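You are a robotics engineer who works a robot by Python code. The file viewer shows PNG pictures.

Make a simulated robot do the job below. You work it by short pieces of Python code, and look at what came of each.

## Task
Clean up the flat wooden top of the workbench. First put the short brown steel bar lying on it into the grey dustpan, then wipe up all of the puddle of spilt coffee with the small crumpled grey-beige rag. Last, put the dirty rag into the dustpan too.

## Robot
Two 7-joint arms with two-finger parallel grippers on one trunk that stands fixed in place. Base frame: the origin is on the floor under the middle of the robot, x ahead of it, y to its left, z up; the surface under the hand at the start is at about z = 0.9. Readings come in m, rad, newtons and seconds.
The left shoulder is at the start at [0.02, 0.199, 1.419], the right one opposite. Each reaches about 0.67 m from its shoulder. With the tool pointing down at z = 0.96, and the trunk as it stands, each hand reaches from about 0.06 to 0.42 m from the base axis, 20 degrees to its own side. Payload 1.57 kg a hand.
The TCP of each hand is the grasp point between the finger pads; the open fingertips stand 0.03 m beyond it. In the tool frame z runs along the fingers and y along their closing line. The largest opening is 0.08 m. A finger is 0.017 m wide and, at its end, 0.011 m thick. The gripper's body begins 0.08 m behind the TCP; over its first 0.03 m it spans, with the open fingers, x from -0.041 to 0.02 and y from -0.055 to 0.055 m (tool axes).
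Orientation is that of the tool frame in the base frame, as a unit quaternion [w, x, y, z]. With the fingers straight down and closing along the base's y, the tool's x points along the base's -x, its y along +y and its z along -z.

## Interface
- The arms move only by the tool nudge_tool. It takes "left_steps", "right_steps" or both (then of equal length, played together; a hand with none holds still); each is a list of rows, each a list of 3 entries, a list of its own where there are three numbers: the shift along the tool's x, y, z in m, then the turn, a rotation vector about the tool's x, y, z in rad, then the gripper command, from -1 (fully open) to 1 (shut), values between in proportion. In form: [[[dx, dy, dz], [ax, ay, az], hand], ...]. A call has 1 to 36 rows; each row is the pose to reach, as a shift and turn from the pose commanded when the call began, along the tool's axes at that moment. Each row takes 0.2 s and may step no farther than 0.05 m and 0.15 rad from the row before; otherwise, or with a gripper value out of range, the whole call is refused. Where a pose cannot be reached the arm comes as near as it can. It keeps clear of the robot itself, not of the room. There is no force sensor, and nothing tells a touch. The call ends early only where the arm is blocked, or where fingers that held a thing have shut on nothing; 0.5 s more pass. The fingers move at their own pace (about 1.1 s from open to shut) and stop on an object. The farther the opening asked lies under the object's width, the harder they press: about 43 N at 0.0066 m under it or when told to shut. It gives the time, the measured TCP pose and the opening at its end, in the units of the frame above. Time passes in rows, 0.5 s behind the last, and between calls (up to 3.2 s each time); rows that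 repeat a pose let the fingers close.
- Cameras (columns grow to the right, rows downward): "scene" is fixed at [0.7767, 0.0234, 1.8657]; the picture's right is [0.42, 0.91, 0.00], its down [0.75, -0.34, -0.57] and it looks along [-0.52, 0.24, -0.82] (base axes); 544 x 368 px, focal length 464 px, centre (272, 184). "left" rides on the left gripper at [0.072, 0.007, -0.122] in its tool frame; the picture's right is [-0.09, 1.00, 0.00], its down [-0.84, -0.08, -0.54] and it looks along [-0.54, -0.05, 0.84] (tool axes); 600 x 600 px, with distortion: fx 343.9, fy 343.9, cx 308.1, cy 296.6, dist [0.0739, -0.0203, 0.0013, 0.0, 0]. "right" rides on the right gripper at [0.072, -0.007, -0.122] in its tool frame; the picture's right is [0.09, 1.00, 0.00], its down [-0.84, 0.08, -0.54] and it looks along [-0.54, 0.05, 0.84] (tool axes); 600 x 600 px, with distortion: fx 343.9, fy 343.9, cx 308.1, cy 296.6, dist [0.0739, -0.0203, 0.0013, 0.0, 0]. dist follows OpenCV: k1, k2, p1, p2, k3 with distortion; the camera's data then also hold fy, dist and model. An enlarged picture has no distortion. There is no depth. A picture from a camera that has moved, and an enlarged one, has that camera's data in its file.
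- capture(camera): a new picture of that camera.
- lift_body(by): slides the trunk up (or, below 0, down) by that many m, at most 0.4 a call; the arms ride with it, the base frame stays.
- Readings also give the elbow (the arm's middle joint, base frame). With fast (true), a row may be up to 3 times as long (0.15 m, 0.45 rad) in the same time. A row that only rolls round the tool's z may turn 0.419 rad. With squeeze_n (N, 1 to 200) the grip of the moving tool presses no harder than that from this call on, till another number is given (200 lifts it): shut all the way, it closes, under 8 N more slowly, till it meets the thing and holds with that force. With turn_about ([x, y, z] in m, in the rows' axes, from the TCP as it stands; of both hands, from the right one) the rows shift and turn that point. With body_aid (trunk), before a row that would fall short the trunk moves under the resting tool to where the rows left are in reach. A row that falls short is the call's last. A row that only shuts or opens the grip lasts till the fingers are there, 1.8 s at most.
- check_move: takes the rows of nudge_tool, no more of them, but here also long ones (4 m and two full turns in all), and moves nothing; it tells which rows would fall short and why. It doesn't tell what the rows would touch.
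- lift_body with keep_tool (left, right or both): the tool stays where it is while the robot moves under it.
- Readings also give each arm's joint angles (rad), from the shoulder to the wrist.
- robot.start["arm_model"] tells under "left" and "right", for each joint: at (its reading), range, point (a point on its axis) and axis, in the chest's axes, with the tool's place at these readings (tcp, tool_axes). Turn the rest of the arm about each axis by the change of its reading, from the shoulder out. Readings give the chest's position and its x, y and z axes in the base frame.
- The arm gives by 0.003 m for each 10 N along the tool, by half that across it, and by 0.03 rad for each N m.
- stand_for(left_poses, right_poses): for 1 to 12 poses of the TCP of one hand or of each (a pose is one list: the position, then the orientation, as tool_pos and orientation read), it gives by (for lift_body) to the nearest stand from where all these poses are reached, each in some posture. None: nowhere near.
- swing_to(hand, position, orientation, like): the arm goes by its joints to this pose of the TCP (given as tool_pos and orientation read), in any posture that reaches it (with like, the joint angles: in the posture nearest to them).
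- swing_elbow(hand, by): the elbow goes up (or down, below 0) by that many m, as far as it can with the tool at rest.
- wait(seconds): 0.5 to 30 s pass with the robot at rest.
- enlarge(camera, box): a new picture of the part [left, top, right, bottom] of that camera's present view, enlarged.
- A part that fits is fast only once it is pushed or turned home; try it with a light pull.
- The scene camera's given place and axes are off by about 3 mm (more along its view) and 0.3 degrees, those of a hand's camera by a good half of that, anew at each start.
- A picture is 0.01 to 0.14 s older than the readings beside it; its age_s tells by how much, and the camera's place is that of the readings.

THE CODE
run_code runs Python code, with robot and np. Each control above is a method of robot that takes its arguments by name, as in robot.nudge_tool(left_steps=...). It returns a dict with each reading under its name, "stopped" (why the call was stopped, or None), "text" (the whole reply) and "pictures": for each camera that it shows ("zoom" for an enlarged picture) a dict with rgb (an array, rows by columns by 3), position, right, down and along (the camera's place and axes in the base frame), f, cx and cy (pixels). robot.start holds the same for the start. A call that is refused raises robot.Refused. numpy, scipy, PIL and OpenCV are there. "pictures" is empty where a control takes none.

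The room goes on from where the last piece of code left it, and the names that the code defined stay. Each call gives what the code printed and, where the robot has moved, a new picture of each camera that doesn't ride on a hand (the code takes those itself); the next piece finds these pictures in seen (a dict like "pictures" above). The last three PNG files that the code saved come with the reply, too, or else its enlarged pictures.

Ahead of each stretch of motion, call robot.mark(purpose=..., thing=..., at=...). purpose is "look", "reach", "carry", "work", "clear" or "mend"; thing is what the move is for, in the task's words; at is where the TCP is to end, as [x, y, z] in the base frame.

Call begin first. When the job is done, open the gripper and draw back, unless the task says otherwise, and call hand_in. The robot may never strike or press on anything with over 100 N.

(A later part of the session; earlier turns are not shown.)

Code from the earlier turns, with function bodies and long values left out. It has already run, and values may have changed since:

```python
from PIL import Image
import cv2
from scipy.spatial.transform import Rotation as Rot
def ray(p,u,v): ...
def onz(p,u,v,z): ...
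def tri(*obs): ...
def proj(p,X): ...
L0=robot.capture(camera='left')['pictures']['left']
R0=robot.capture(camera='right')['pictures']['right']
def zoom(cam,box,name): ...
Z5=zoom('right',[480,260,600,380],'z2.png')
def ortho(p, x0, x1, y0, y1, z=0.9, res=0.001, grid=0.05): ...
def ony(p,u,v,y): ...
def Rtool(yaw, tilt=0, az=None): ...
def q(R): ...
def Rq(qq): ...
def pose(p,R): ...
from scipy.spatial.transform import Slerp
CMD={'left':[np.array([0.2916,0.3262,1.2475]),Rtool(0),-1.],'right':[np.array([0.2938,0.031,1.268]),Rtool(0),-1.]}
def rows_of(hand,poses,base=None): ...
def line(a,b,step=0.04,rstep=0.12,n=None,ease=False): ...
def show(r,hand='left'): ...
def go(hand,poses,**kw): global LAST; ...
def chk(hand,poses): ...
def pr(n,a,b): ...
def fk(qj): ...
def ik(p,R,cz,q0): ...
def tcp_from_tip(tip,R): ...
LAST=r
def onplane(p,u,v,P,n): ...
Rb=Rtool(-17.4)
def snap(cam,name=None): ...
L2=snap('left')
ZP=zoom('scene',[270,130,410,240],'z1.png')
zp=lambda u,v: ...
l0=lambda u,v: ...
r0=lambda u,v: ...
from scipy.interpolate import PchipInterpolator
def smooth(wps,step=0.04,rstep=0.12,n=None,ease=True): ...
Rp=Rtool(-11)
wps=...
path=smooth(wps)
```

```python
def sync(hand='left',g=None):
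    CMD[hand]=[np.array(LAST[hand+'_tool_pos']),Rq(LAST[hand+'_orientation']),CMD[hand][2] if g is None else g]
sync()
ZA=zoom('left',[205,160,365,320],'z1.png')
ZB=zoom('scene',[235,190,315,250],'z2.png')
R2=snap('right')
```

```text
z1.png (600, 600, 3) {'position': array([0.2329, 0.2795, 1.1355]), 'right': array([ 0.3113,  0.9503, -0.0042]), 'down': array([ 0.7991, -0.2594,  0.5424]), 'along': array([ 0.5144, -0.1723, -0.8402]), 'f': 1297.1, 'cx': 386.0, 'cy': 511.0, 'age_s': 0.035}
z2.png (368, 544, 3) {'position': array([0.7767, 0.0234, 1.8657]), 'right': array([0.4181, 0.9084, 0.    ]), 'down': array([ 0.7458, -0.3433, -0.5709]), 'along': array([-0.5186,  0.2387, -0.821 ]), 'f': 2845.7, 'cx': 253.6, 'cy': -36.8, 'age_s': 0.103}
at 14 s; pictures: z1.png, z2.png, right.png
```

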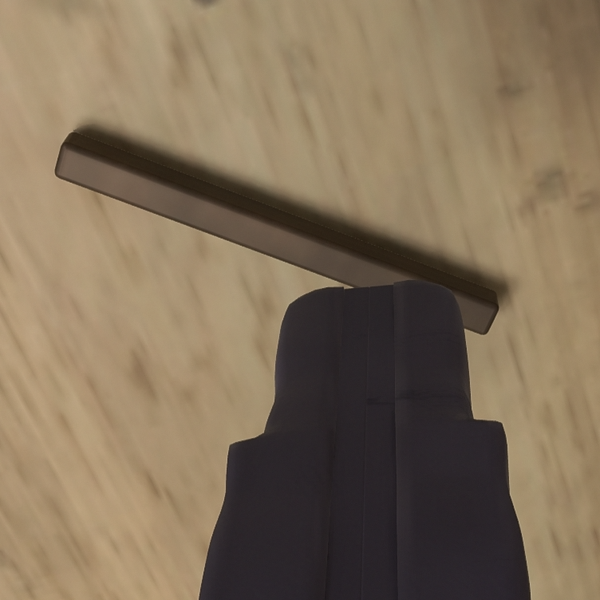

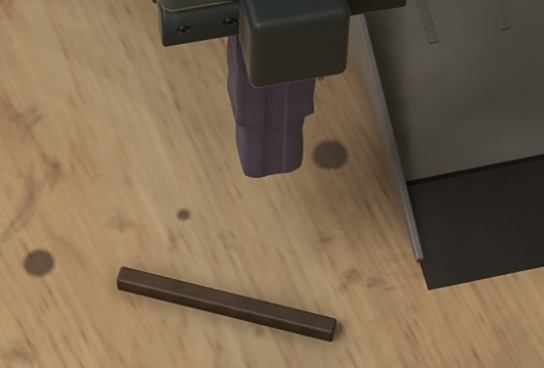

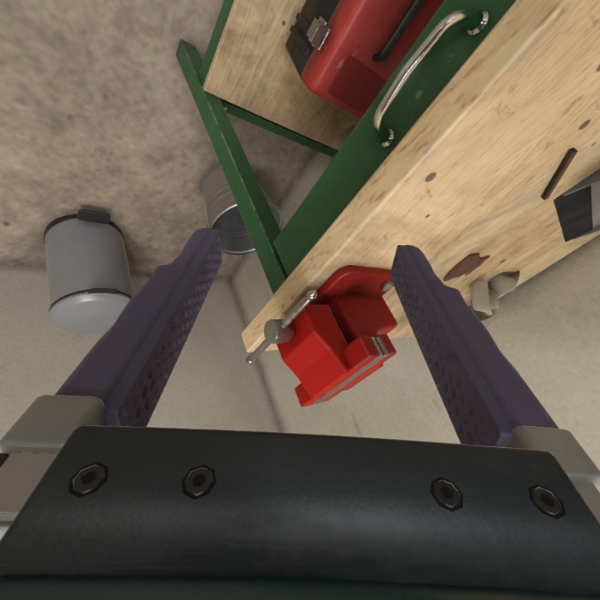

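```python
a=onz(ZA,59,160,.907);b=onz(ZA,492,321,.907);print(a,b,np.linalg.norm(a-b),(a+b)/2,np.degrees(np.arctan2(*(b-a)[1::-1])))
print(onz(ZB,120,273,.907),onz(ZB,334,325,.907))
ZF=zoom('right',[165,215,255,305],'z1.png')
ZF2=zoom('right',[365,230,455,320],'z2.png')
Image.fromarray(L2['rgb'][200:340,235:375]).resize((840,840),Image.LANCZOS).save('z3.png')
```

```text
[0.2838143 0.2003116 0.907    ] [0.33790808 0.26543134 0.907     ] 0.0846564704910763 [0.31086119 0.23287147 0.907     ] 50.28420880991646
[0.28056651 0.19565274 0.907     ] [0.33471266 0.26020222 0.907     ]
z1.png (600, 600, 3) {'position': array([ 0.2982, -0.3039,  1.119 ]), 'right': array([-0.545 ,  0.7544,  0.3658]), 'down': array([0.581 , 0.0253, 0.8135]), 'along': array([ 0.6045,  0.6559, -0.4521]), 'f': 2302.3, 'cx': 949.9, 'cy': 543.7, 'age_s': 0.042}
z2.png (600, 600, 3) {'position': array([ 0.2982, -0.3039,  1.119 ]), 'right': array([-0.545 ,  0.7544,  0.3658]), 'down': array([0.581 , 0.0253, 0.8135]), 'along': array([ 0.6045,  0.6559, -0.4521]), 'f': 2300.2, 'cx': -374.7, 'cy': 443.8, 'age_s': 0.042}
at 14 s; pictures: z1.png, z2.png, z3.png
```

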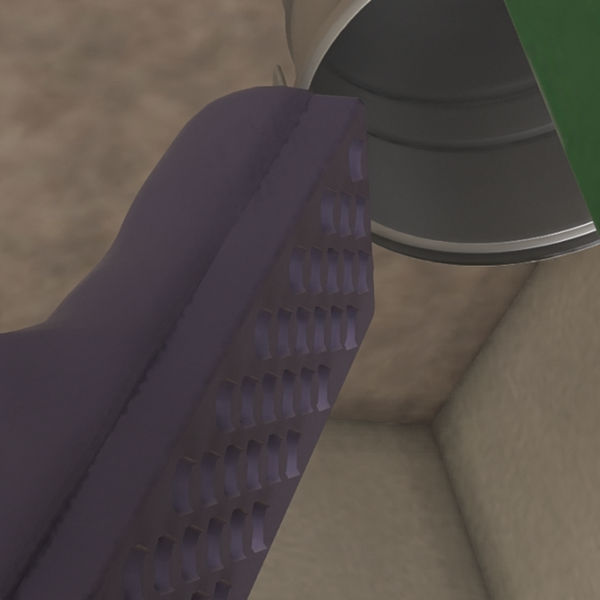

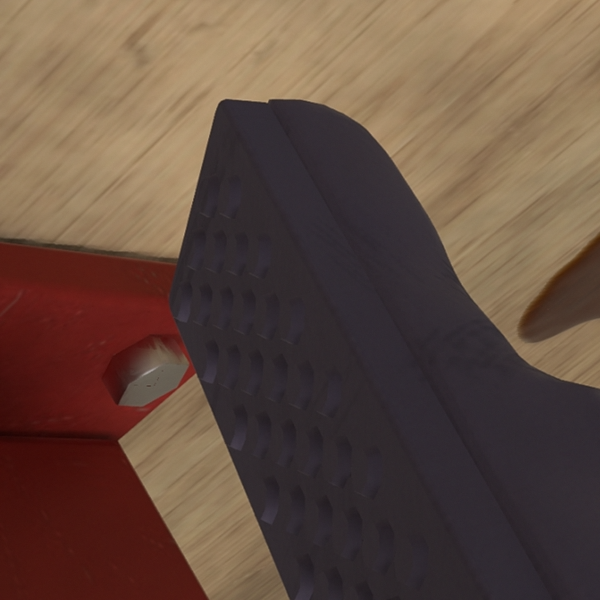

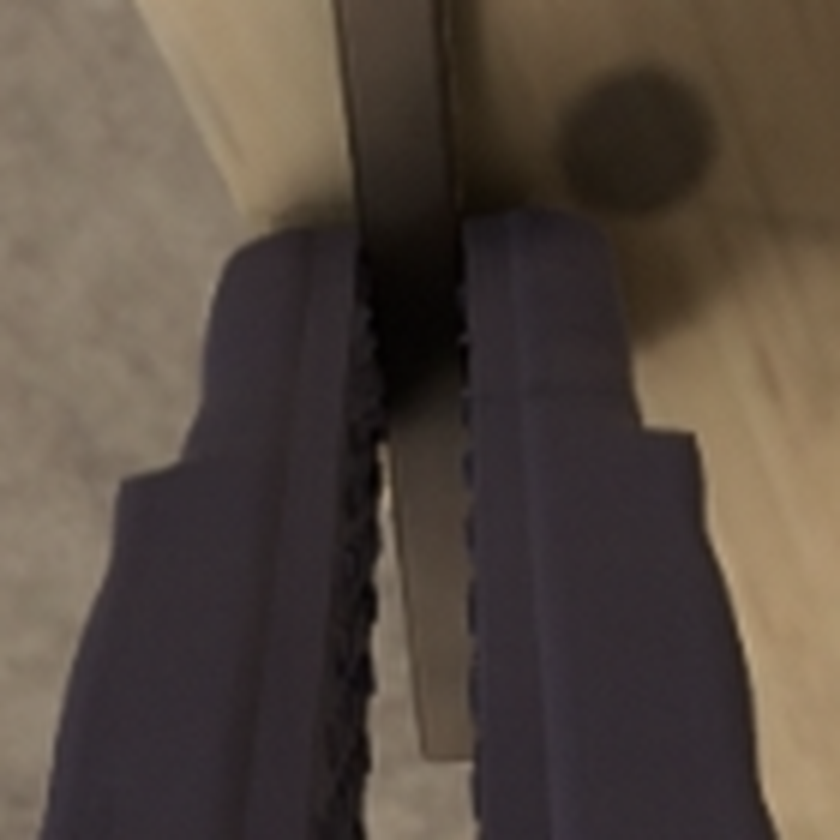

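```python
Rb2=Rtool(50.3)
bp=np.array([0.3107,0.2332,0.9302])
wps=[[CMD['left'][0],CMD['left'][1],0.25],[bp+[0,0,0.035],Rb2,0.25]]
path=smooth(wps,rstep=0.145,ease=False,n=9)+line(wps[-1],[bp,Rb2,0.25],n=5,ease=True)
c=chk('left',path)
robot.mark(purpose='mend',thing='short brown steel bar',at=list(bp))
go('left',path)
ZA=zoom('left',[225,140,395,340],'z1.png');ZR=zoom('right',[500,120,600,220],'z2.png')
```

```text
every row is in reach
t 17.3 stopped None | pos [0.311, 0.2324, 0.93] q [-0.002, -0.424, 0.906, 0.001] gap 0.03 
 joints [1.173, 1.031, -1.283, 1.97, 1.367, -1.597, 1.782] elbow [0.1544, 0.3906, 1.1396] chest [0.0005, -0.0004, 1.189]
 err [ 0.0003 -0.0008 -0.0002] rot [ 0.     0.004 -0.002]
z1.png (600, 600, 3) {'position': array([0.2612, 0.1826, 1.0524]), 'right': array([-0.7043,  0.7099,  0.0021]), 'down': array([0.5994, 0.5931, 0.5375]), 'along': array([ 0.3803,  0.3797, -0.8433]), 'f': 1042.1, 'cx': 294.2, 'cy': 468.6, 'age_s': 0.039}
z2.png (600, 600, 3) {'position': array([ 0.2982, -0.3039,  1.1191]), 'right': array([-0.5451,  0.7547,  0.3652]), 'down': array([0.5809, 0.0258, 0.8136]), 'along': array([ 0.6046,  0.6556, -0.4525]), 'f': 2117.2, 'cx': -1134.6, 'cy': 1054.3, 'age_s': 0.046}
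at 17 s; pictures: scene, z1.png, z2.png
```

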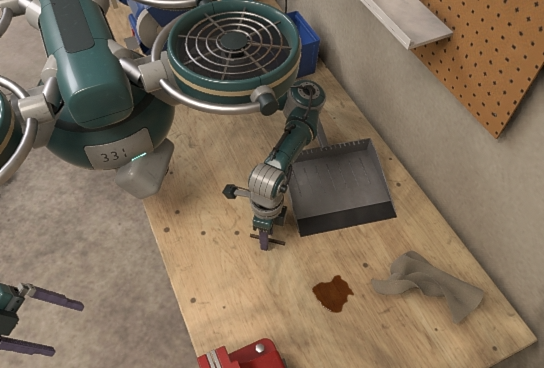

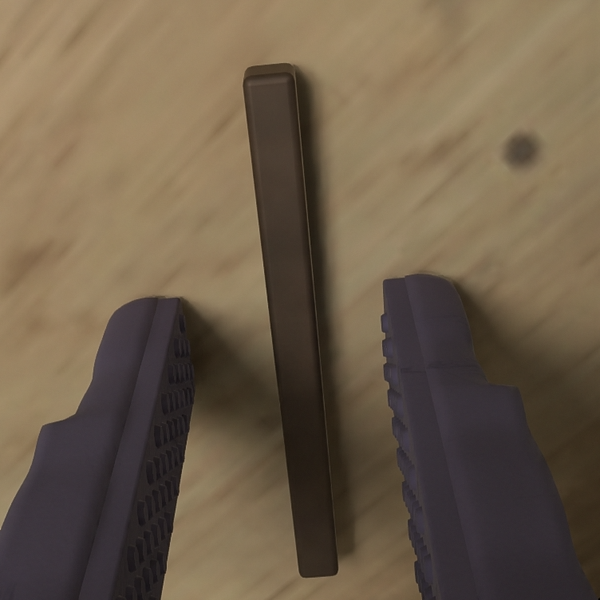

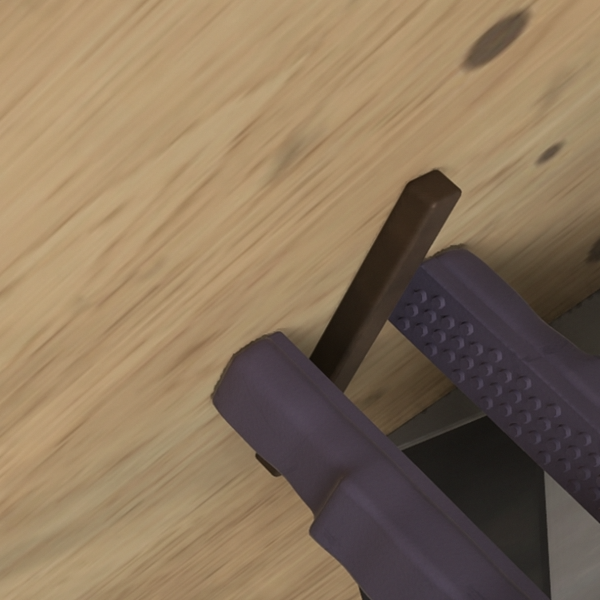

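```python
Rp=Rtool(40)
end=np.array([0.215,0.402,0.9365])
wps=[[bp,Rb2,1],[bp+[-0.002,0.004,0.03],Rb2,1],[[0.295,0.262,0.982],Rb2,1],[[0.25,0.345,0.988],Rtool(44),1],[[0.219,0.397,0.972],Rp,1],[end,Rp,1]]
path=smooth(wps,step=0.028)
c=chk('left',path)
r=go('left',[[bp,Rb2,1.]],squeeze_n=16)
if 'every row' in c['text'] and 0.005<r['left_finger_gap']<0.0085:
    robot.mark(purpose='carry',thing='short brown steel bar',at=list(end))
    go('left',path)
L3=snap('left');ZA=zoom('left',[225,140,395,340],'z1.png');ZP2=zoom('scene',[270,130,410,240],'z2.png')
```

```text
every row is in reach
t 19.2 stopped None | pos [0.311, 0.2325, 0.93] q [0.001, -0.427, 0.904, 0.003] gap 0.0059 
 joints [1.173, 1.03, -1.285, 1.977, 1.36, -1.6, 1.799] elbow [0.1544, 0.3906, 1.1396] chest [0.0005, -0.0004, 1.189]
 err [ 0.0003 -0.0007 -0.0002] rot [0.006 0.001 0.005]
t 22.3 stopped None | pos [0.2154, 0.4027, 0.937] q [0.0, -0.342, 0.94, 0.001] gap 0.006 
 joints [1.11, 1.768, -1.365, 2.047, 1.536, -1.312, 0.99] elbow [0.0035, 0.4358, 1.2041] chest [0.0005, -0.0004, 1.1888]
 err [0.0004 0.0007 0.0005] rot [ 0.002  0.001 -0.   ]
z1.png (600, 600, 3) {'position': array([0.1561, 0.3611, 1.0588]), 'right': array([-0.5691,  0.8223,  0.0017]), 'down': array([0.6919, 0.4778, 0.5412]), 'along': array([ 0.4442,  0.3092, -0.8408]), 'f': 1042.1, 'cx': 294.2, 'cy': 468.6, 'age_s': 0.041}
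z2.png (368, 544, 3) {'position': array([0.7767, 0.0234, 1.8657]), 'right': array([0.4181, 0.9084, 0.    ]), 'down': array([ 0.7458, -0.3433, -0.5709]), 'along': array([-0.5186,  0.2387, -0.821 ]), 'f': 1552.2, 'cx': 44.5, 'cy': 180.7, 'age_s': 0.077}
at 22 s; pictures: scene, left.png, z1.png, z2.png
```

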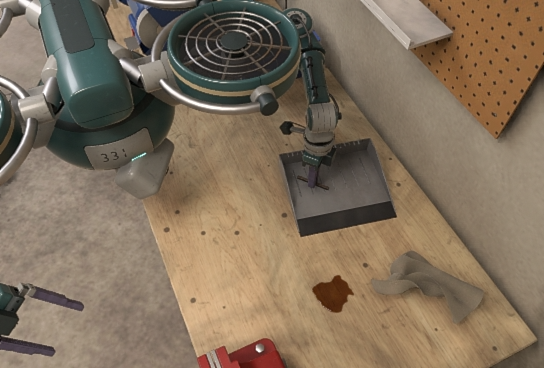

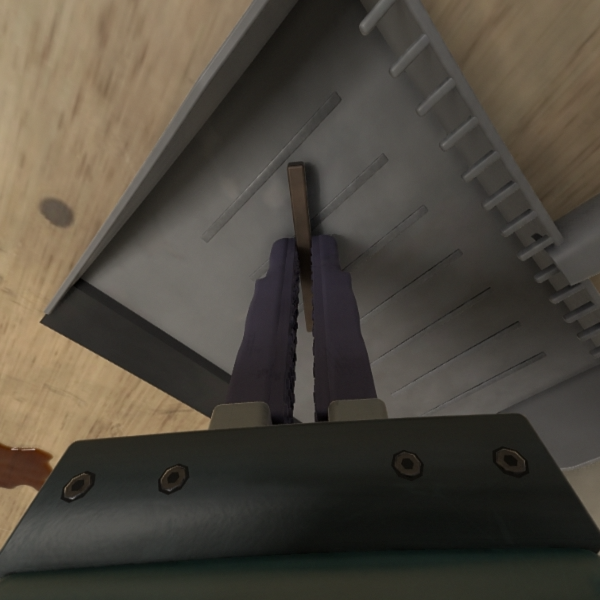

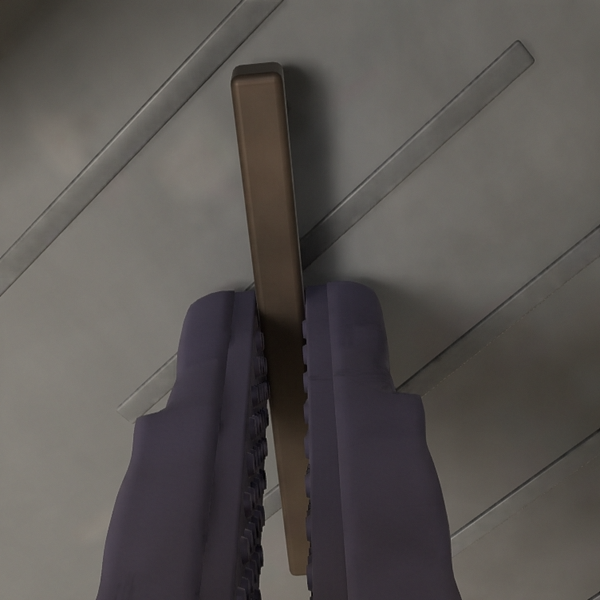

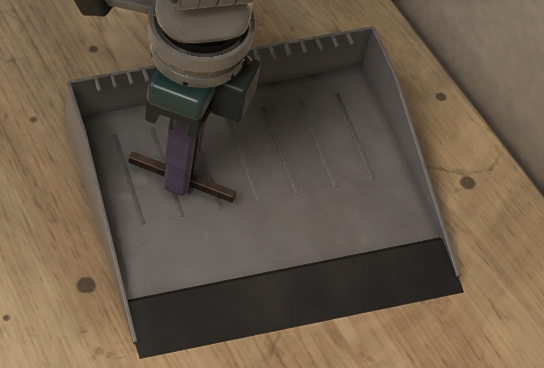

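```python
e2=end+[0,0,-0.0015]
robot.mark(purpose='clear',thing='short brown steel bar',at=list(e2))
go('left',[[e2,Rp,1.],[e2,Rp,0.35]])
pre=np.array([0.465,0.455,1.04]);Rpre=Rtool(29,24)
wps=[[e2,Rp,0.35],[e2+[0.003,0.001,0.035],Rp,0.35],[[0.29,0.42,1.02],Rtool(37,7),-0.6],[pre,Rpre,-1]]
path=smooth(wps,step=0.042);c=chk('left',path)
if 'every row' in c['text']:
    robot.mark(purpose='reach',thing='small crumpled grey-beige rag',at=list(pre))
    go('left',path)
L4=snap('left');ZS=zoom('scene',[360,235,500,335],'z2.png')
```

```text
t 23.2 stopped None | pos [0.2135, 0.4016, 0.9346] q [0.0, -0.342, 0.94, 0.001] gap 0.026 
 joints [1.108, 1.768, -1.368, 2.046, 1.532, -1.307, 0.991] elbow [0.0035, 0.4358, 1.2041] chest [0.0005, -0.0004, 1.1888]
 err [-0.0015 -0.0004 -0.0004] rot [ 0.002  0.001 -0.   ]
every row is in reach
t 25.8 stopped None | pos [0.4649, 0.4542, 1.0397] q [0.198, -0.244, 0.948, 0.053] gap 0.0779 
 joints [1.466, 0.96, -1.14, 0.977, 1.133, -1.452, 0.463] elbow [0.1736, 0.3805, 1.1831] chest [0.0006, -0.0004, 1.1888]
 err [-0.0001 -0.0008 -0.0003] rot [ 0.     0.007 -0.001]
z2.png (368, 544, 3) {'position': array([0.7767, 0.0234, 1.8657]), 'right': array([0.4181, 0.9084, 0.    ]), 'down': array([ 0.7458, -0.3433, -0.5709]), 'along': array([-0.5186,  0.2387, -0.821 ]), 'f': 1707.4, 'cx': -309.4, 'cy': -187.7, 'age_s': 0.064}
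at 26 s; pictures: scene, left.png, z2.png
```

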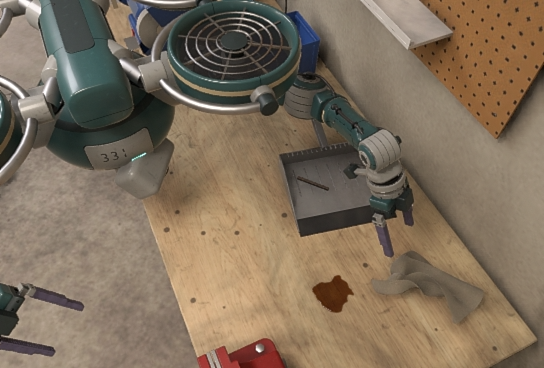

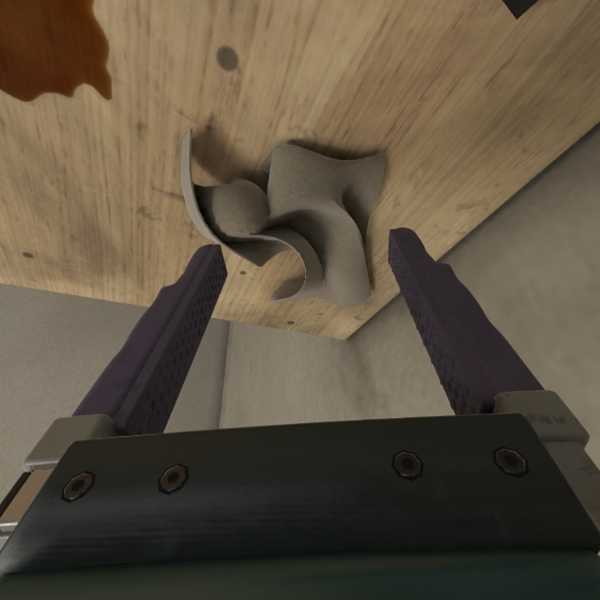

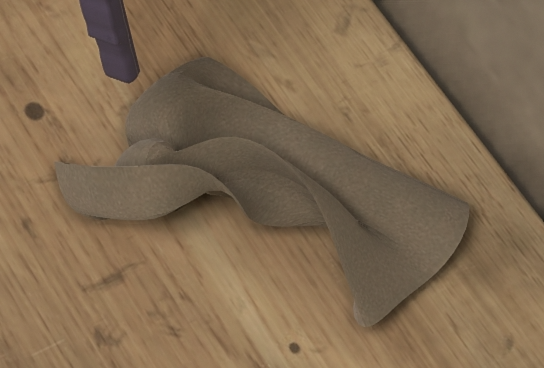

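```python
ZG=zoom('left',[165,100,405,340],'z1.png');Image.open('z1.png').resize((1200,1200),Image.LANCZOS).save('z1.png')
ZS=zoom('scene',[365,240,495,330],'z2.png');Image.open('z2.png').resize((1088,736),Image.LANCZOS).save('z2.png')
ZR=zoom('right',[435,235,535,335],'z3.png')
```

```text
z1.png (600, 600, 3) {'position': array([0.3618, 0.4041, 1.123 ]), 'right': array([-0.4076,  0.9123,  0.0394]), 'down': array([0.5183, 0.1956, 0.8325]), 'along': array([ 0.7518,  0.3597, -0.5526]), 'f': 869.2, 'cx': 356.8, 'cy': 488.9, 'age_s': 0.029}
z2.png (368, 544, 3) {'position': array([0.7767, 0.0234, 1.8657]), 'right': array([0.4181, 0.9084, 0.    ]), 'down': array([ 0.7458, -0.3433, -0.5709]), 'along': array([-0.5186,  0.2387, -0.821 ]), 'f': 1897.1, 'cx': -374.0, 'cy': -229.0, 'age_s': 0.064}
z3.png (600, 600, 3) {'position': array([ 0.2983, -0.3039,  1.1191]), 'right': array([-0.545 ,  0.7548,  0.3649]), 'down': array([0.5807, 0.0259, 0.8138]), 'along': array([ 0.6048,  0.6554, -0.4524]), 'f': 2086.8, 'cx': -751.1, 'cy': 370.0, 'age_s': 0.036}
at 26 s; pictures: z1.png, z2.png, z3.png
```

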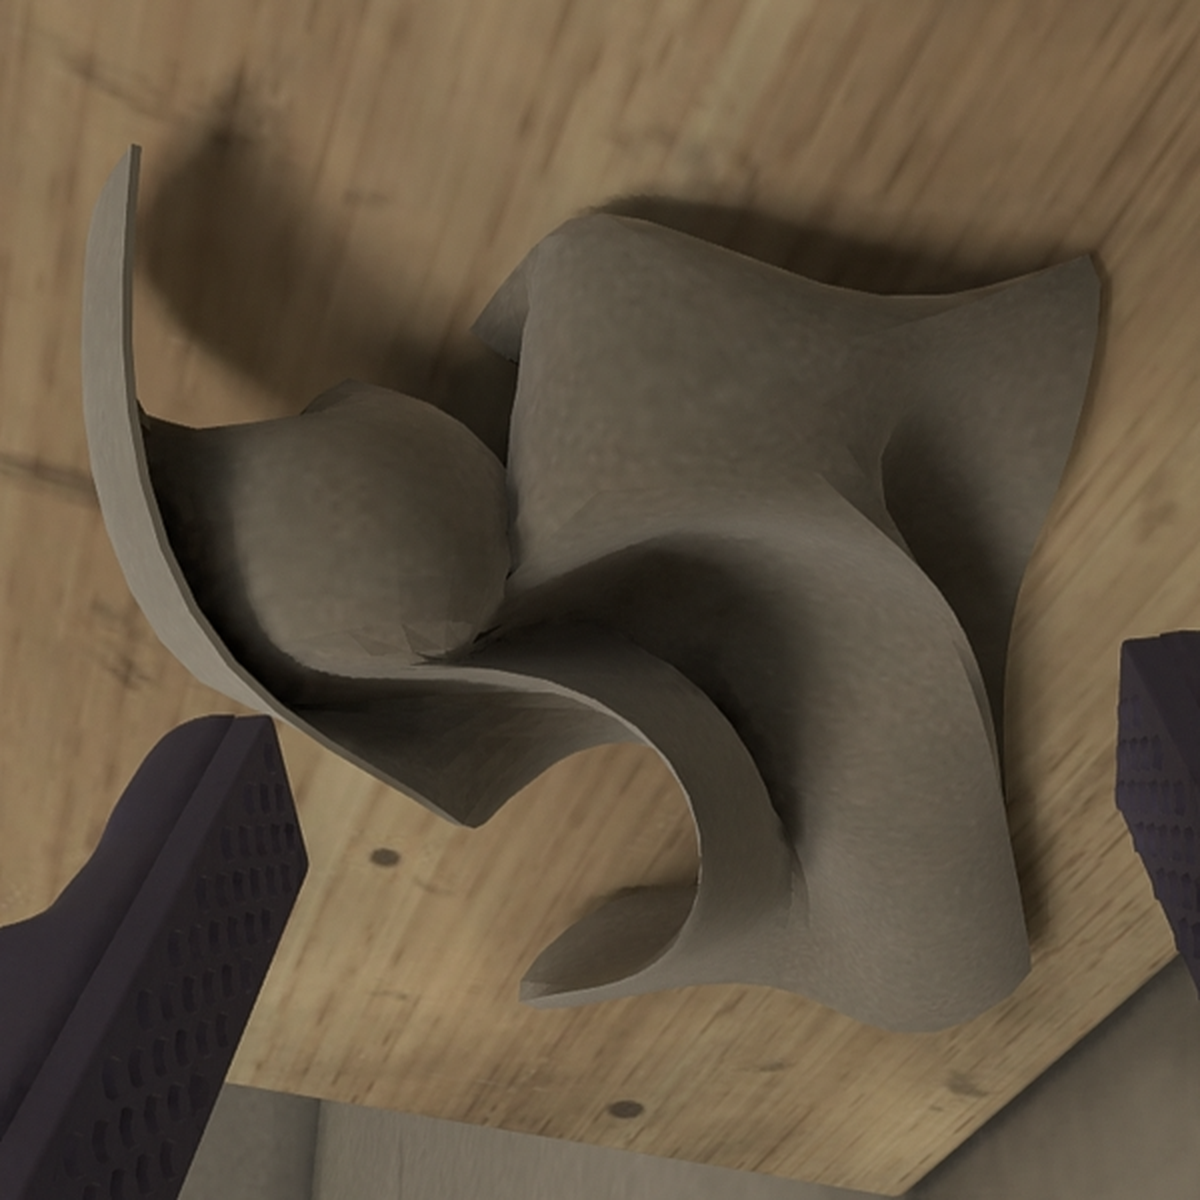

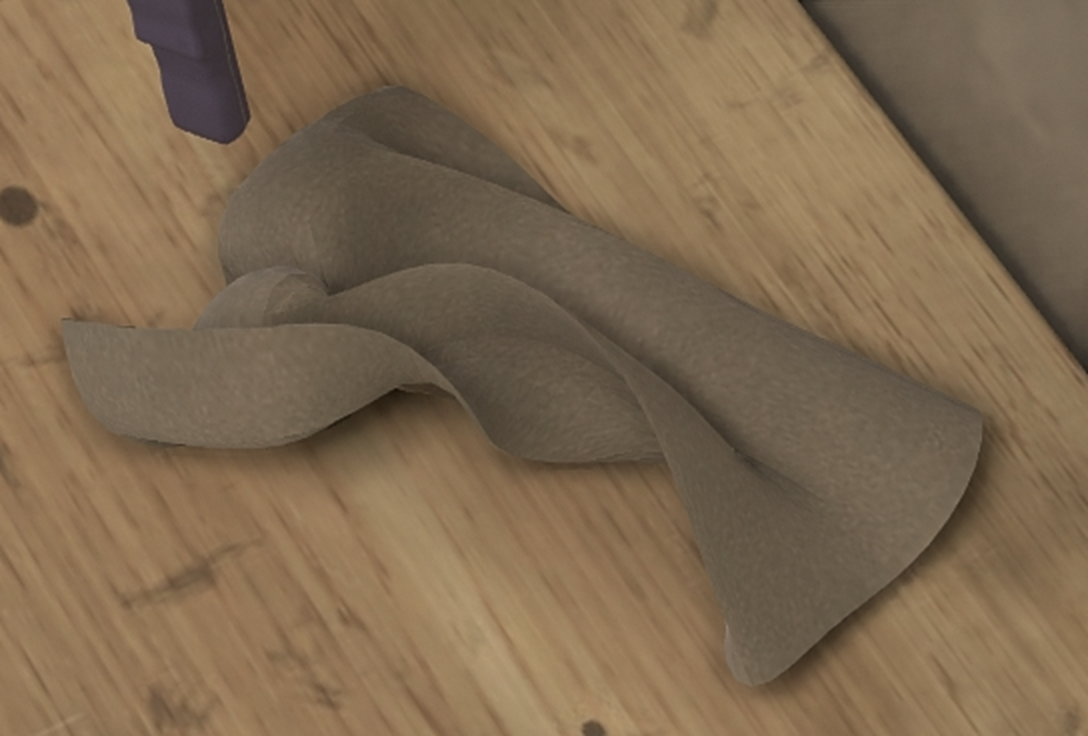

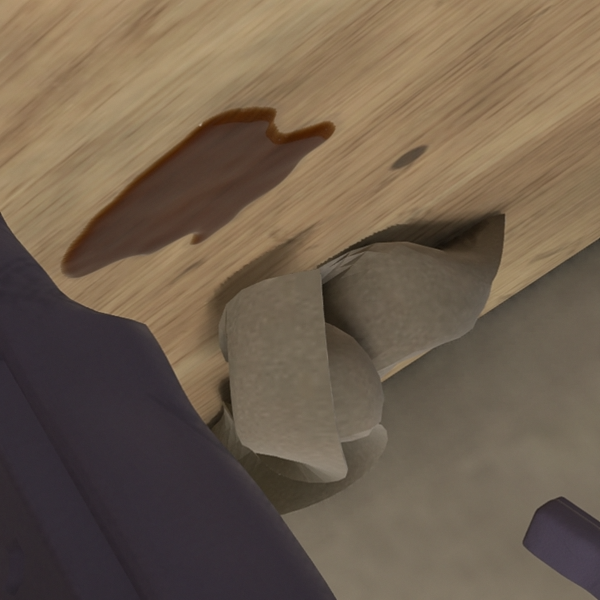

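```python
SOFF=np.array([0.002,0.0055,0.0])
def fixS(p):
    d=dict(p);d['position']=p['position']+SOFF;return d
ZSc=fixS(ZS)
zg=lambda u,v:(ZG,u/2,v/2);zs=lambda u,v:(ZSc,u/2,v/2)
print('flap corner',tri(zg(135,146),zs(63,320),(Z5,228,193)))
print('flap other corner',tri(zg(474,826),(Z5,392,442)))
print('far-left corner',tri(zg(521,995),zs(752,686),(Z5,325,577)))
print('near-right corner',tri(zg(1090,255),zs(392,87)))
print('far-right',tri(zg(1029,968),zs(981,415)))
print('crease',tri(zg(500,610),(Z5,409,330)))
print('near-left hem',tri(zg(472,328),(Z5,322,229)))
print('crease2',tri(zg(795,865),zs(735,452)))
# dense-ish matches along the crests
def epi(a,curve):
    best=min((sum(tri(a,c)[1]),tuple(tri(a,c)[0])) for c in curve);return np.round(best[1],3),round(best[0],4)
def poly(f,pts,n=20):
    pts=np.array(pts,float);return [f(*(pts[i]+(pts[i+1]-pts[i])*t)) for i in range(len(pts)-1) for t in np.arange(n)/n]
crest=poly(zs,[(330,294),(400,271),(450,263),(520,280),(590,330),(640,400),(690,510),(725,620)])
for p in [(330,672),(450,665),(560,688),(650,745),(698,850),(660,962)]: print('crest',p,epi(zg(*p),crest))
ridge=poly(zs,[(340,140),(450,190),(600,260),(750,340),(900,440),(950,500)])
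for p in [(830,500),(900,620),(930,750),(930,900),(930,1025)]: print('ridge',p,epi(zg(*p),ridge))
Image.fromarray(np.hstack([ortho(ZSc,.44,.68,.36,.63,z=.925,res=.0004),ortho(ZG,.44,.68,.36,.63,z=.925,res=.0004)])).save('o1.png')
```

```text
flap corner (array([0.4984, 0.3964, 0.9159]), [0.0007, 0.0007, 0.0012])
flap other corner (array([0.5645, 0.4616, 0.9543]), [0.0008, 0.0008])
far-left corner (array([0.6561, 0.4998, 0.9211]), [0.0005, 0.0008, 0.0009])
near-right corner (array([0.4734, 0.5227, 0.9013]), [0.0, 0.0])
far-right (array([0.6216, 0.605 , 0.9109]), [0.0009, 0.0009])
crease (array([0.5258, 0.4529, 0.947 ]), [0.0016, 0.0016])
near-left hem (array([0.5161, 0.4443, 0.9038]), [0.0006, 0.0006])
crease2 (array([0.6034, 0.538 , 0.9137]), [0.0008, 0.0008])
crest (330, 672) (array([0.535, 0.437, 0.963]), 0.0108)
crest (450, 665) (array([0.533, 0.448, 0.955]), 0.0002)
crest (560, 688) (array([0.534, 0.464, 0.952]), 0.0004)
crest (650, 745) (array([0.539, 0.48 , 0.954]), 0.0)
crest (698, 850) (array([0.557, 0.496, 0.956]), 0.0)
crest (660, 962) (array([0.572, 0.495, 0.968]), 0.0002)
ridge (830, 500) (array([0.503, 0.494, 0.934]), 0.0002)
ridge (900, 620) (array([0.53 , 0.521, 0.922]), 0.0004)
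ridge (930, 750) (array([0.558, 0.543, 0.919]), 0.0004)
ridge (930, 900) (array([0.6  , 0.567, 0.917]), 0.0)
ridge (930, 1025) (array([0.621, 0.573, 0.931]), 0.0086)
at 26 s; pictures: o1.png
```

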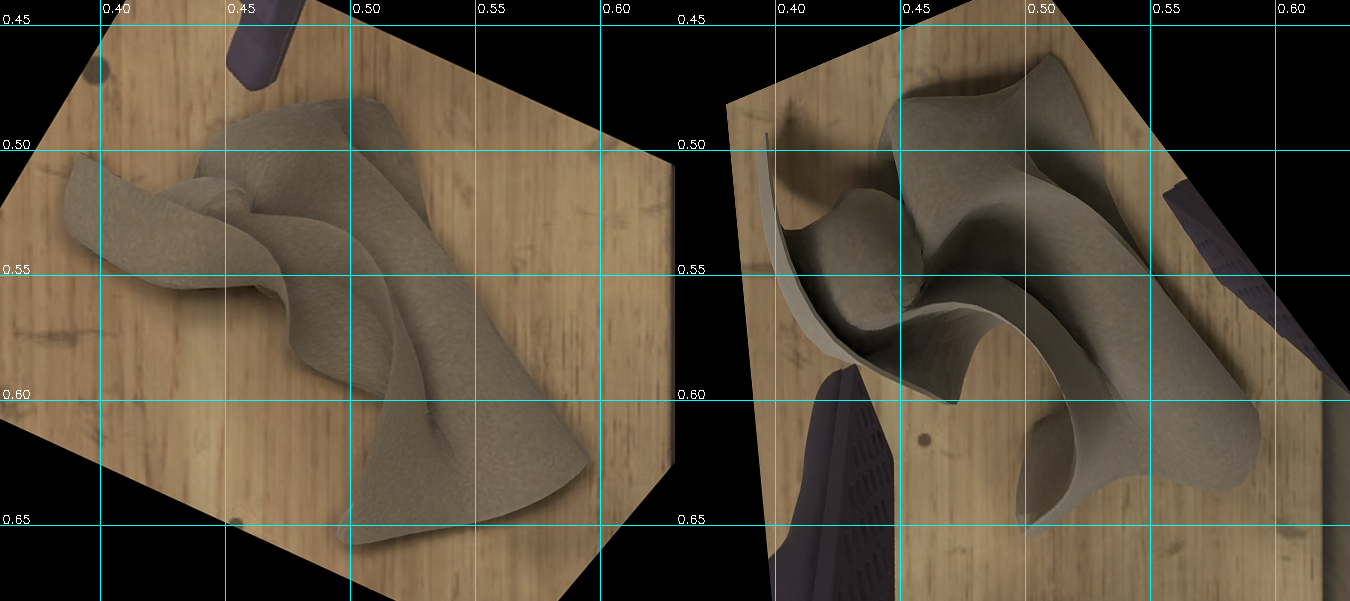

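```python
Rg=Rtool(27,40)
tipg=np.array([0.541,0.489,0.914]);pg=tcp_from_tip(tipg,Rg)
mid=pg+np.array([-0.022,-0.011,0.06])
wps=[CMD['left'],[mid,Rg,-1],[pg,Rg,-1]]
path=smooth(wps,step=0.022,rstep=0.09);c=chk('left',path)
if 'every row' in c['text']:
    robot.mark(purpose='reach',thing='small crumpled grey-beige rag',at=list(pg))
    go('left',path)
L5=snap('left');ZS=zoom('scene',[340,215,510,335],'z2.png');ZR=zoom('right',[435,235,555,355],'z3.png')
```

```text
every row is in reach
t 28.1 stopped None | pos [0.5232, 0.4798, 0.9363] q [0.332, -0.22, 0.914, 0.082] gap 0.0779 
 joints [1.18, 0.815, -1.136, 0.689, 1.019, -0.801, 0.428] elbow [0.1959, 0.3553, 1.1327] chest [0.0005, -0.0004, 1.1888]
 err [-0.0006 -0.0004 -0.0007] rot [0.003 0.002 0.003]
z2.png (368, 544, 3) {'position': array([0.7767, 0.0234, 1.8657]), 'right': array([0.4181, 0.9084, 0.    ]), 'down': array([ 0.7458, -0.3433, -0.5709]), 'along': array([-0.5186,  0.2387, -0.821 ]), 'f': 1422.8, 'cx': -197.2, 'cy': -95.1, 'age_s': 0.125}
z3.png (600, 600, 3) {'position': array([ 0.2982, -0.3039,  1.119 ]), 'right': array([-0.545 ,  0.7547,  0.3653]), 'down': array([0.5809, 0.0257, 0.8136]), 'along': array([ 0.6046,  0.6556, -0.4524]), 'f': 1739.0, 'cx': -622.5, 'cy': 308.3, 'age_s': 0.03}
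at 29 s; pictures: scene, left.png, z2.png, z3.png
```

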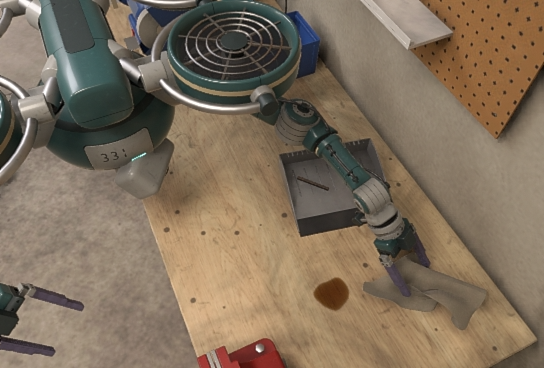

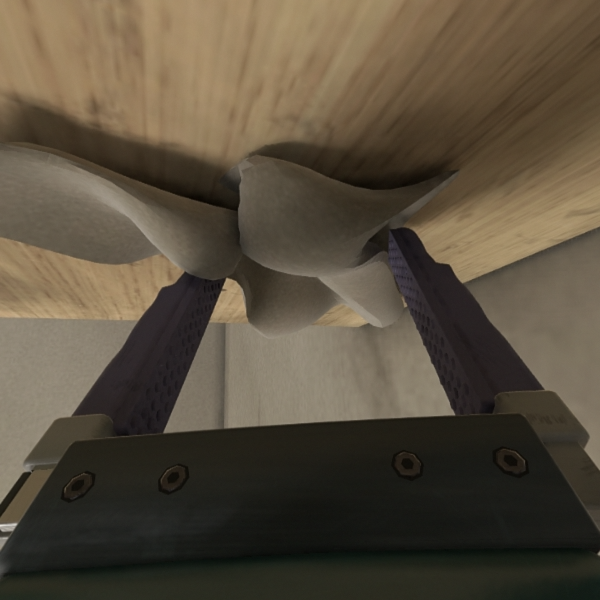

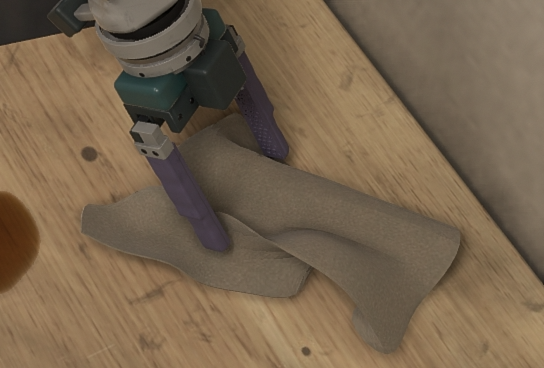

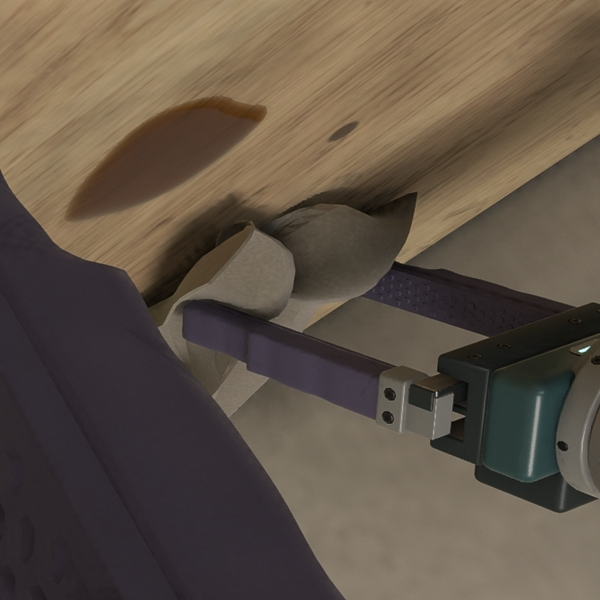

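```python
go('left',[[pg,Rg,1.]],squeeze_n=35)
L5=snap('left');ZS=zoom('scene',[300,215,510,345],'z2.png');ZR=zoom('right',[435,235,555,355],'z3.png')
```

```text
t 31.5 stopped None | pos [0.5231, 0.48, 0.9361] q [0.334, -0.22, 0.913, 0.08] gap 0.0041 
 joints [1.176, 0.819, -1.134, 0.695, 1.018, -0.798, 0.433] elbow [0.1908, 0.3581, 1.132] chest [0.0007, -0.0003, 1.1889]
 err [-0.0007 -0.0002 -0.0009] rot [ 0.001 -0.003  0.001]
z2.png (368, 544, 3) {'position': array([0.7767, 0.0234, 1.8657]), 'right': array([0.4181, 0.9084, 0.    ]), 'down': array([ 0.7458, -0.3433, -0.5709]), 'along': array([-0.5186,  0.2387, -0.821 ]), 'f': 1201.9, 'cx': -72.5, 'cy': -64.7, 'age_s': 0.078}
z3.png (600, 600, 3) {'position': array([ 0.2984, -0.3039,  1.119 ]), 'right': array([-0.5451,  0.7546,  0.3652]), 'down': array([0.5807, 0.0257, 0.8138]), 'along': array([ 0.6047,  0.6557, -0.4522]), 'f': 1739.0, 'cx': -622.5, 'cy': 308.3, 'age_s': 0.05}
at 32 s; pictures: scene, left.png, z2.png, z3.png
```

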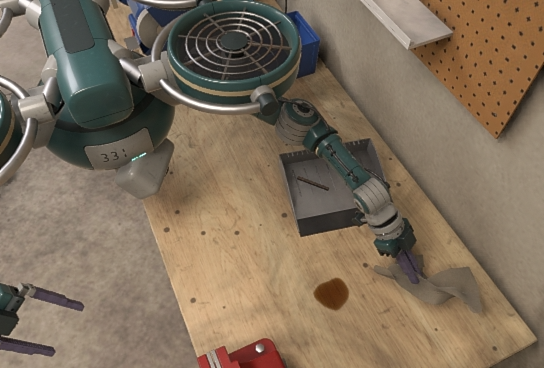

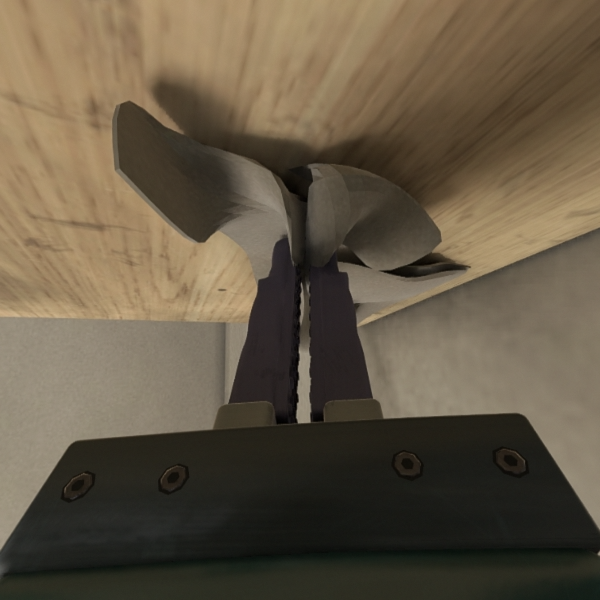

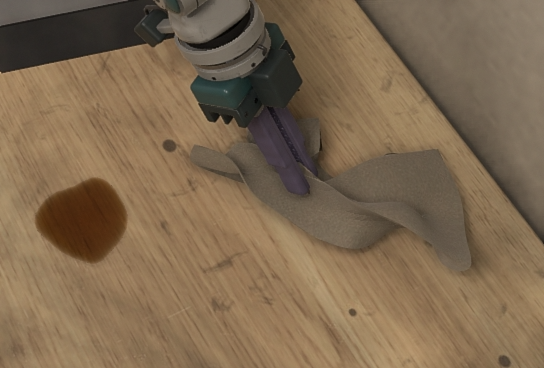

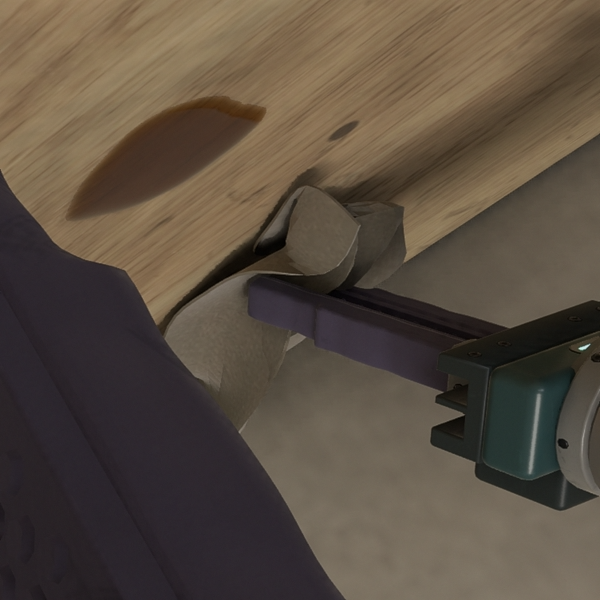

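```python
Rw=Rtool(20,38)
def W(x,y,z,R=None):
    R=R or Rw
    return [tcp_from_tip([x,y,z],R),R,1.]
def W(x,y,z,R=None):
    if R is None:R=Rw
    return [tcp_from_tip([x,y,z],R),R,1.]
PUD0=fixS(robot.enlarge(camera='scene',box=[265,245,400,340])['pictures']['zoom'])
Image.fromarray(ortho(PUD0,.40,.58,.2,.42,res=.0003)).save('o1.png')
wps=[CMD['left'],W(.535,.478,.94,Rg),W(.505,.41,.945,Rtool(23,39)),W(.49,.365,.928),W(.488,.355,.9115)]
path=smooth(wps,step=0.022);c=chk('left',path)
if 'every row' in c['text']:
    robot.mark(purpose='carry',thing='small crumpled grey-beige rag',at=list(path[-1][0]))
    go('left',path)
L5=snap('left');ZS=zoom('scene',[255,215,455,350],'z2.png')
```

```text
every row is in reach
t 34.0 stopped None | pos [0.4699, 0.3493, 0.9375] q [0.323, -0.166, 0.93, 0.058] gap 0.0041 
 joints [1.056, 1.052, -1.222, 1.621, 0.745, -1.093, 1.061] elbow [0.146, 0.3945, 1.1289] chest [0.0007, -0.0001, 1.1892]
 err [-0.0007  0.0006  0.0024] rot [ 0.002 -0.005  0.004]
z2.png (368, 544, 3) {'position': array([0.7767, 0.0234, 1.8657]), 'right': array([0.4181, 0.9084, 0.    ]), 'down': array([ 0.7458, -0.3433, -0.5709]), 'along': array([-0.5186,  0.2387, -0.821 ]), 'f': 1262.0, 'cx': 46.2, 'cy': -83.9, 'age_s': 0.082}
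at 35 s; pictures: scene, o1.png, left.png, z2.png
```

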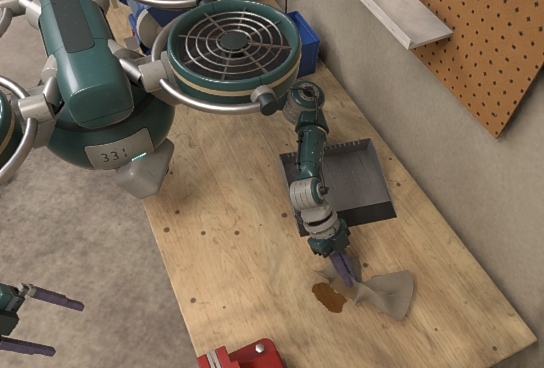

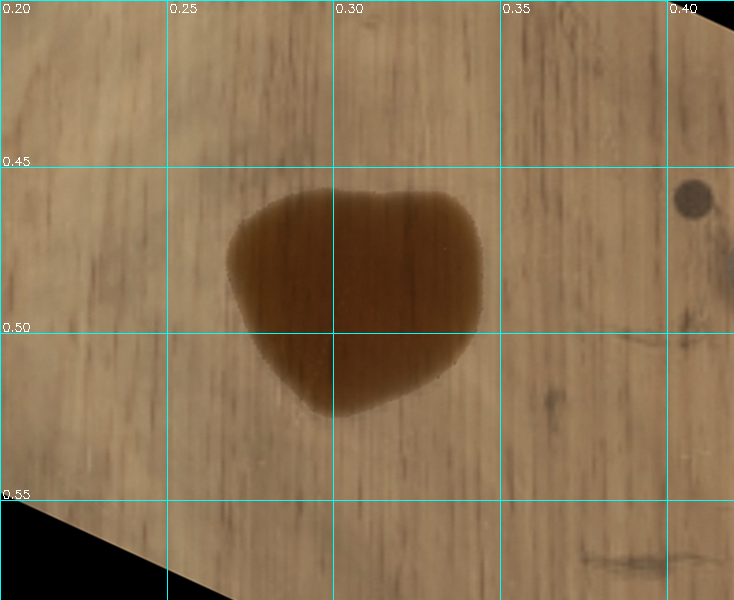

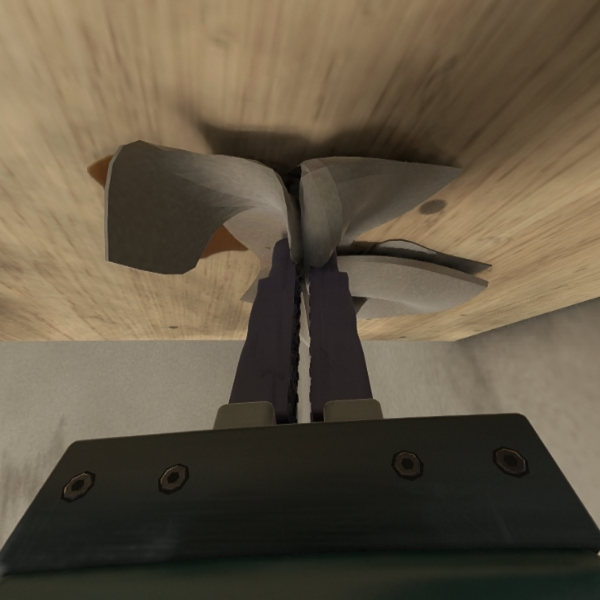

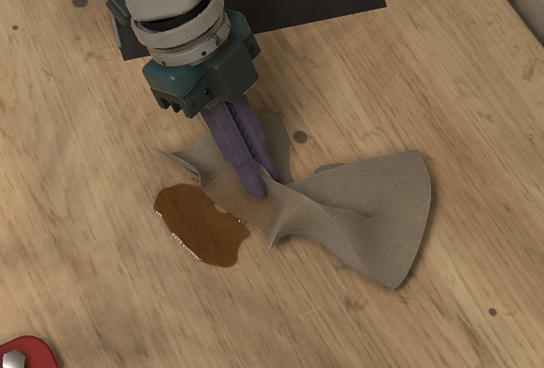

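```python
wps=[CMD['left'],W(.489,.30,.911),W(.488,.245,.911)]
path=smooth(wps,step=0.007);c=chk('left',path)
robot.mark(purpose='work',thing='puddle of spilt coffee',at=list(path[-1][0]))
go('left',path)
L5=snap('left');ZS=zoom('scene',[235,225,415,350],'z2.png');ZR=zoom('right',[415,215,555,355],'z3.png')
```

```text
every row is in reach
t 38.8 stopped None | pos [0.4724, 0.2399, 0.9372] q [0.325, -0.167, 0.929, 0.059] gap 0.0041 
 joints [1.093, 0.778, -1.276, 1.717, 0.586, -1.368, 1.312] elbow [0.1904, 0.3497, 1.112] chest [0.0002, 0.0005, 1.1907]
 err [0.0018 0.0012 0.0026] rot [ 0.004 -0.009  0.007]
z2.png (368, 544, 3) {'position': array([0.7767, 0.0234, 1.8657]), 'right': array([0.4181, 0.9084, 0.    ]), 'down': array([ 0.7458, -0.3433, -0.5709]), 'along': array([-0.5186,  0.2387, -0.821 ]), 'f': 1365.9, 'cx': 116.0, 'cy': -120.7, 'age_s': 0.064}
z3.png (600, 600, 3) {'position': array([ 0.2979, -0.3027,  1.1172]), 'right': array([-0.545 ,  0.7537,  0.3674]), 'down': array([0.5813, 0.0239, 0.8133]), 'along': array([ 0.6041,  0.6569, -0.4511]), 'f': 1488.0, 'cx': -447.1, 'cy': 349.7, 'age_s': 0.036}
at 39 s; pictures: scene, left.png, z2.png, z3.png
```

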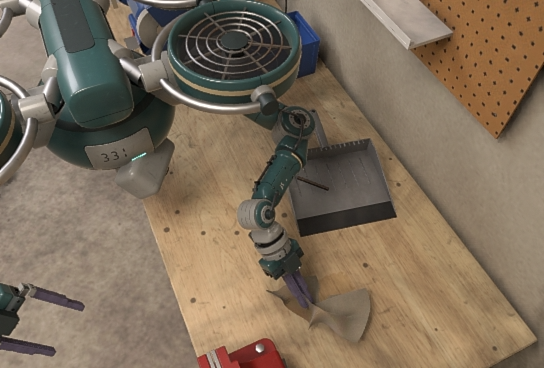

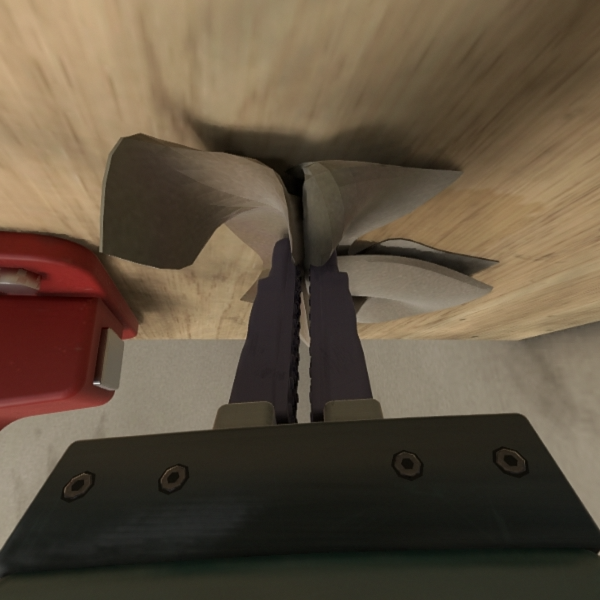

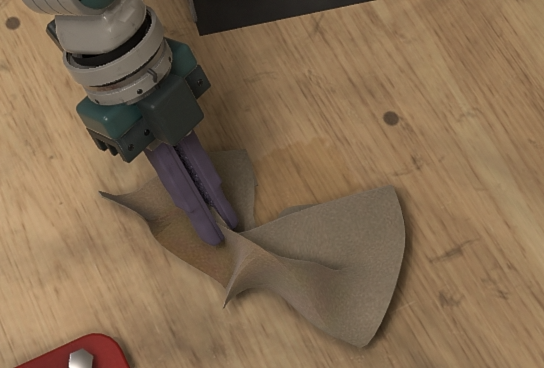

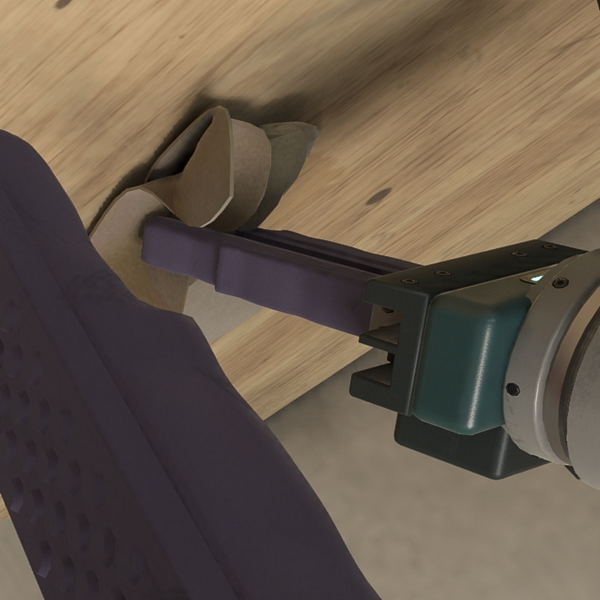

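```python
def film(name='o1.png'):
    ims=[]
    for i in range(3):
        p=fixS(robot.enlarge(camera='scene',box=[265,245,400,340])['pictures']['zoom']);ims.append(p['rgb'].astype(float))
    p['rgb']=np.mean(ims,0).astype('u1')
    box=(.40,.58,.18,.42)
    A=ortho(p,*box,res=.0004,grid=0).astype(float)+1;B=ortho(PUD0,*box,res=.0004,grid=0).astype(float)+1
    ch=lambda I:cv2.GaussianBlur(np.log(I[...,0]/I[...,2]),(0,0),2)
    a=ch(A);m=np.median(a)
    D=np.clip((a-m)*600+100,0,255).astype('u1')
    Image.fromarray(np.hstack([ortho(p,*box,res=.0004),np.dstack([D]*3)])).save(name)
    return p
P1=film()
```

```text
at 39 s; pictures: o1.png
```

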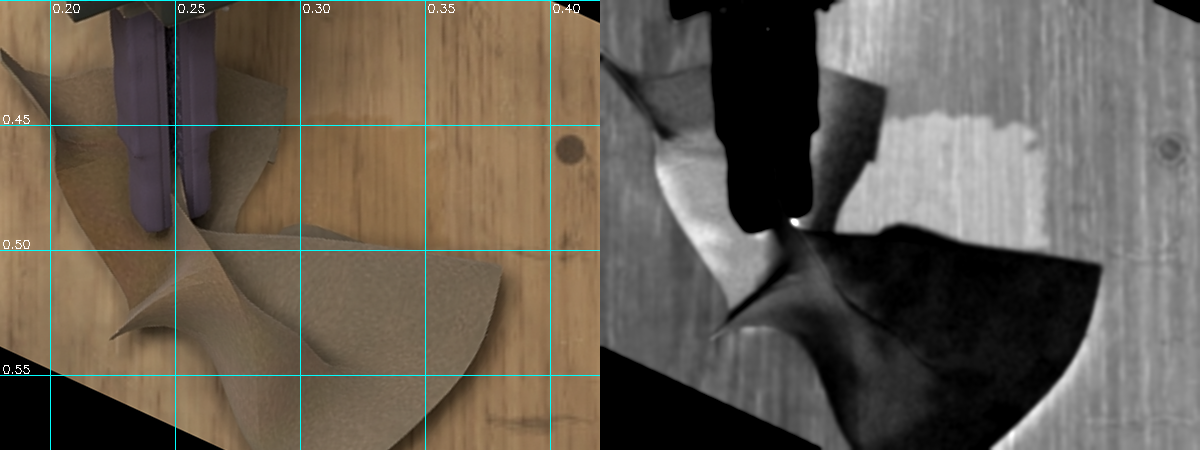

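```python
wps=[CMD['left'],W(.478,.236,.911),W(.466,.25,.911),W(.465,.32,.911),W(.466,.385,.911)]
path=smooth(wps,step=0.009);c=chk('left',path)
robot.mark(purpose='work',thing='puddle of spilt coffee',at=list(path[-1][0]))
go('left',path)
L5=snap('left');ZS=zoom('scene',[255,215,455,350],'z2.png');P2=film()
```

```text
every row is in reach
t 43.6 stopped None | pos [0.4502, 0.3775, 0.9372] q [0.325, -0.165, 0.93, 0.054] gap 0.0041 
 joints [1.044, 1.185, -1.25, 1.681, 0.791, -1.007, 1.042] elbow [0.1226, 0.4082, 1.1375] chest [0.0001, 0.0008, 1.1895]
 err [ 0.0016 -0.0012  0.0026] rot [-0.004 -0.01  -0.   ]
z2.png (368, 544, 3) {'position': array([0.7767, 0.0234, 1.8657]), 'right': array([0.4181, 0.9084, 0.    ]), 'down': array([ 0.7458, -0.3433, -0.5709]), 'along': array([-0.5186,  0.2387, -0.821 ]), 'f': 1262.0, 'cx': 46.2, 'cy': -83.9, 'age_s': 0.086}
at 44 s; pictures: scene, left.png, z2.png, o1.png
```

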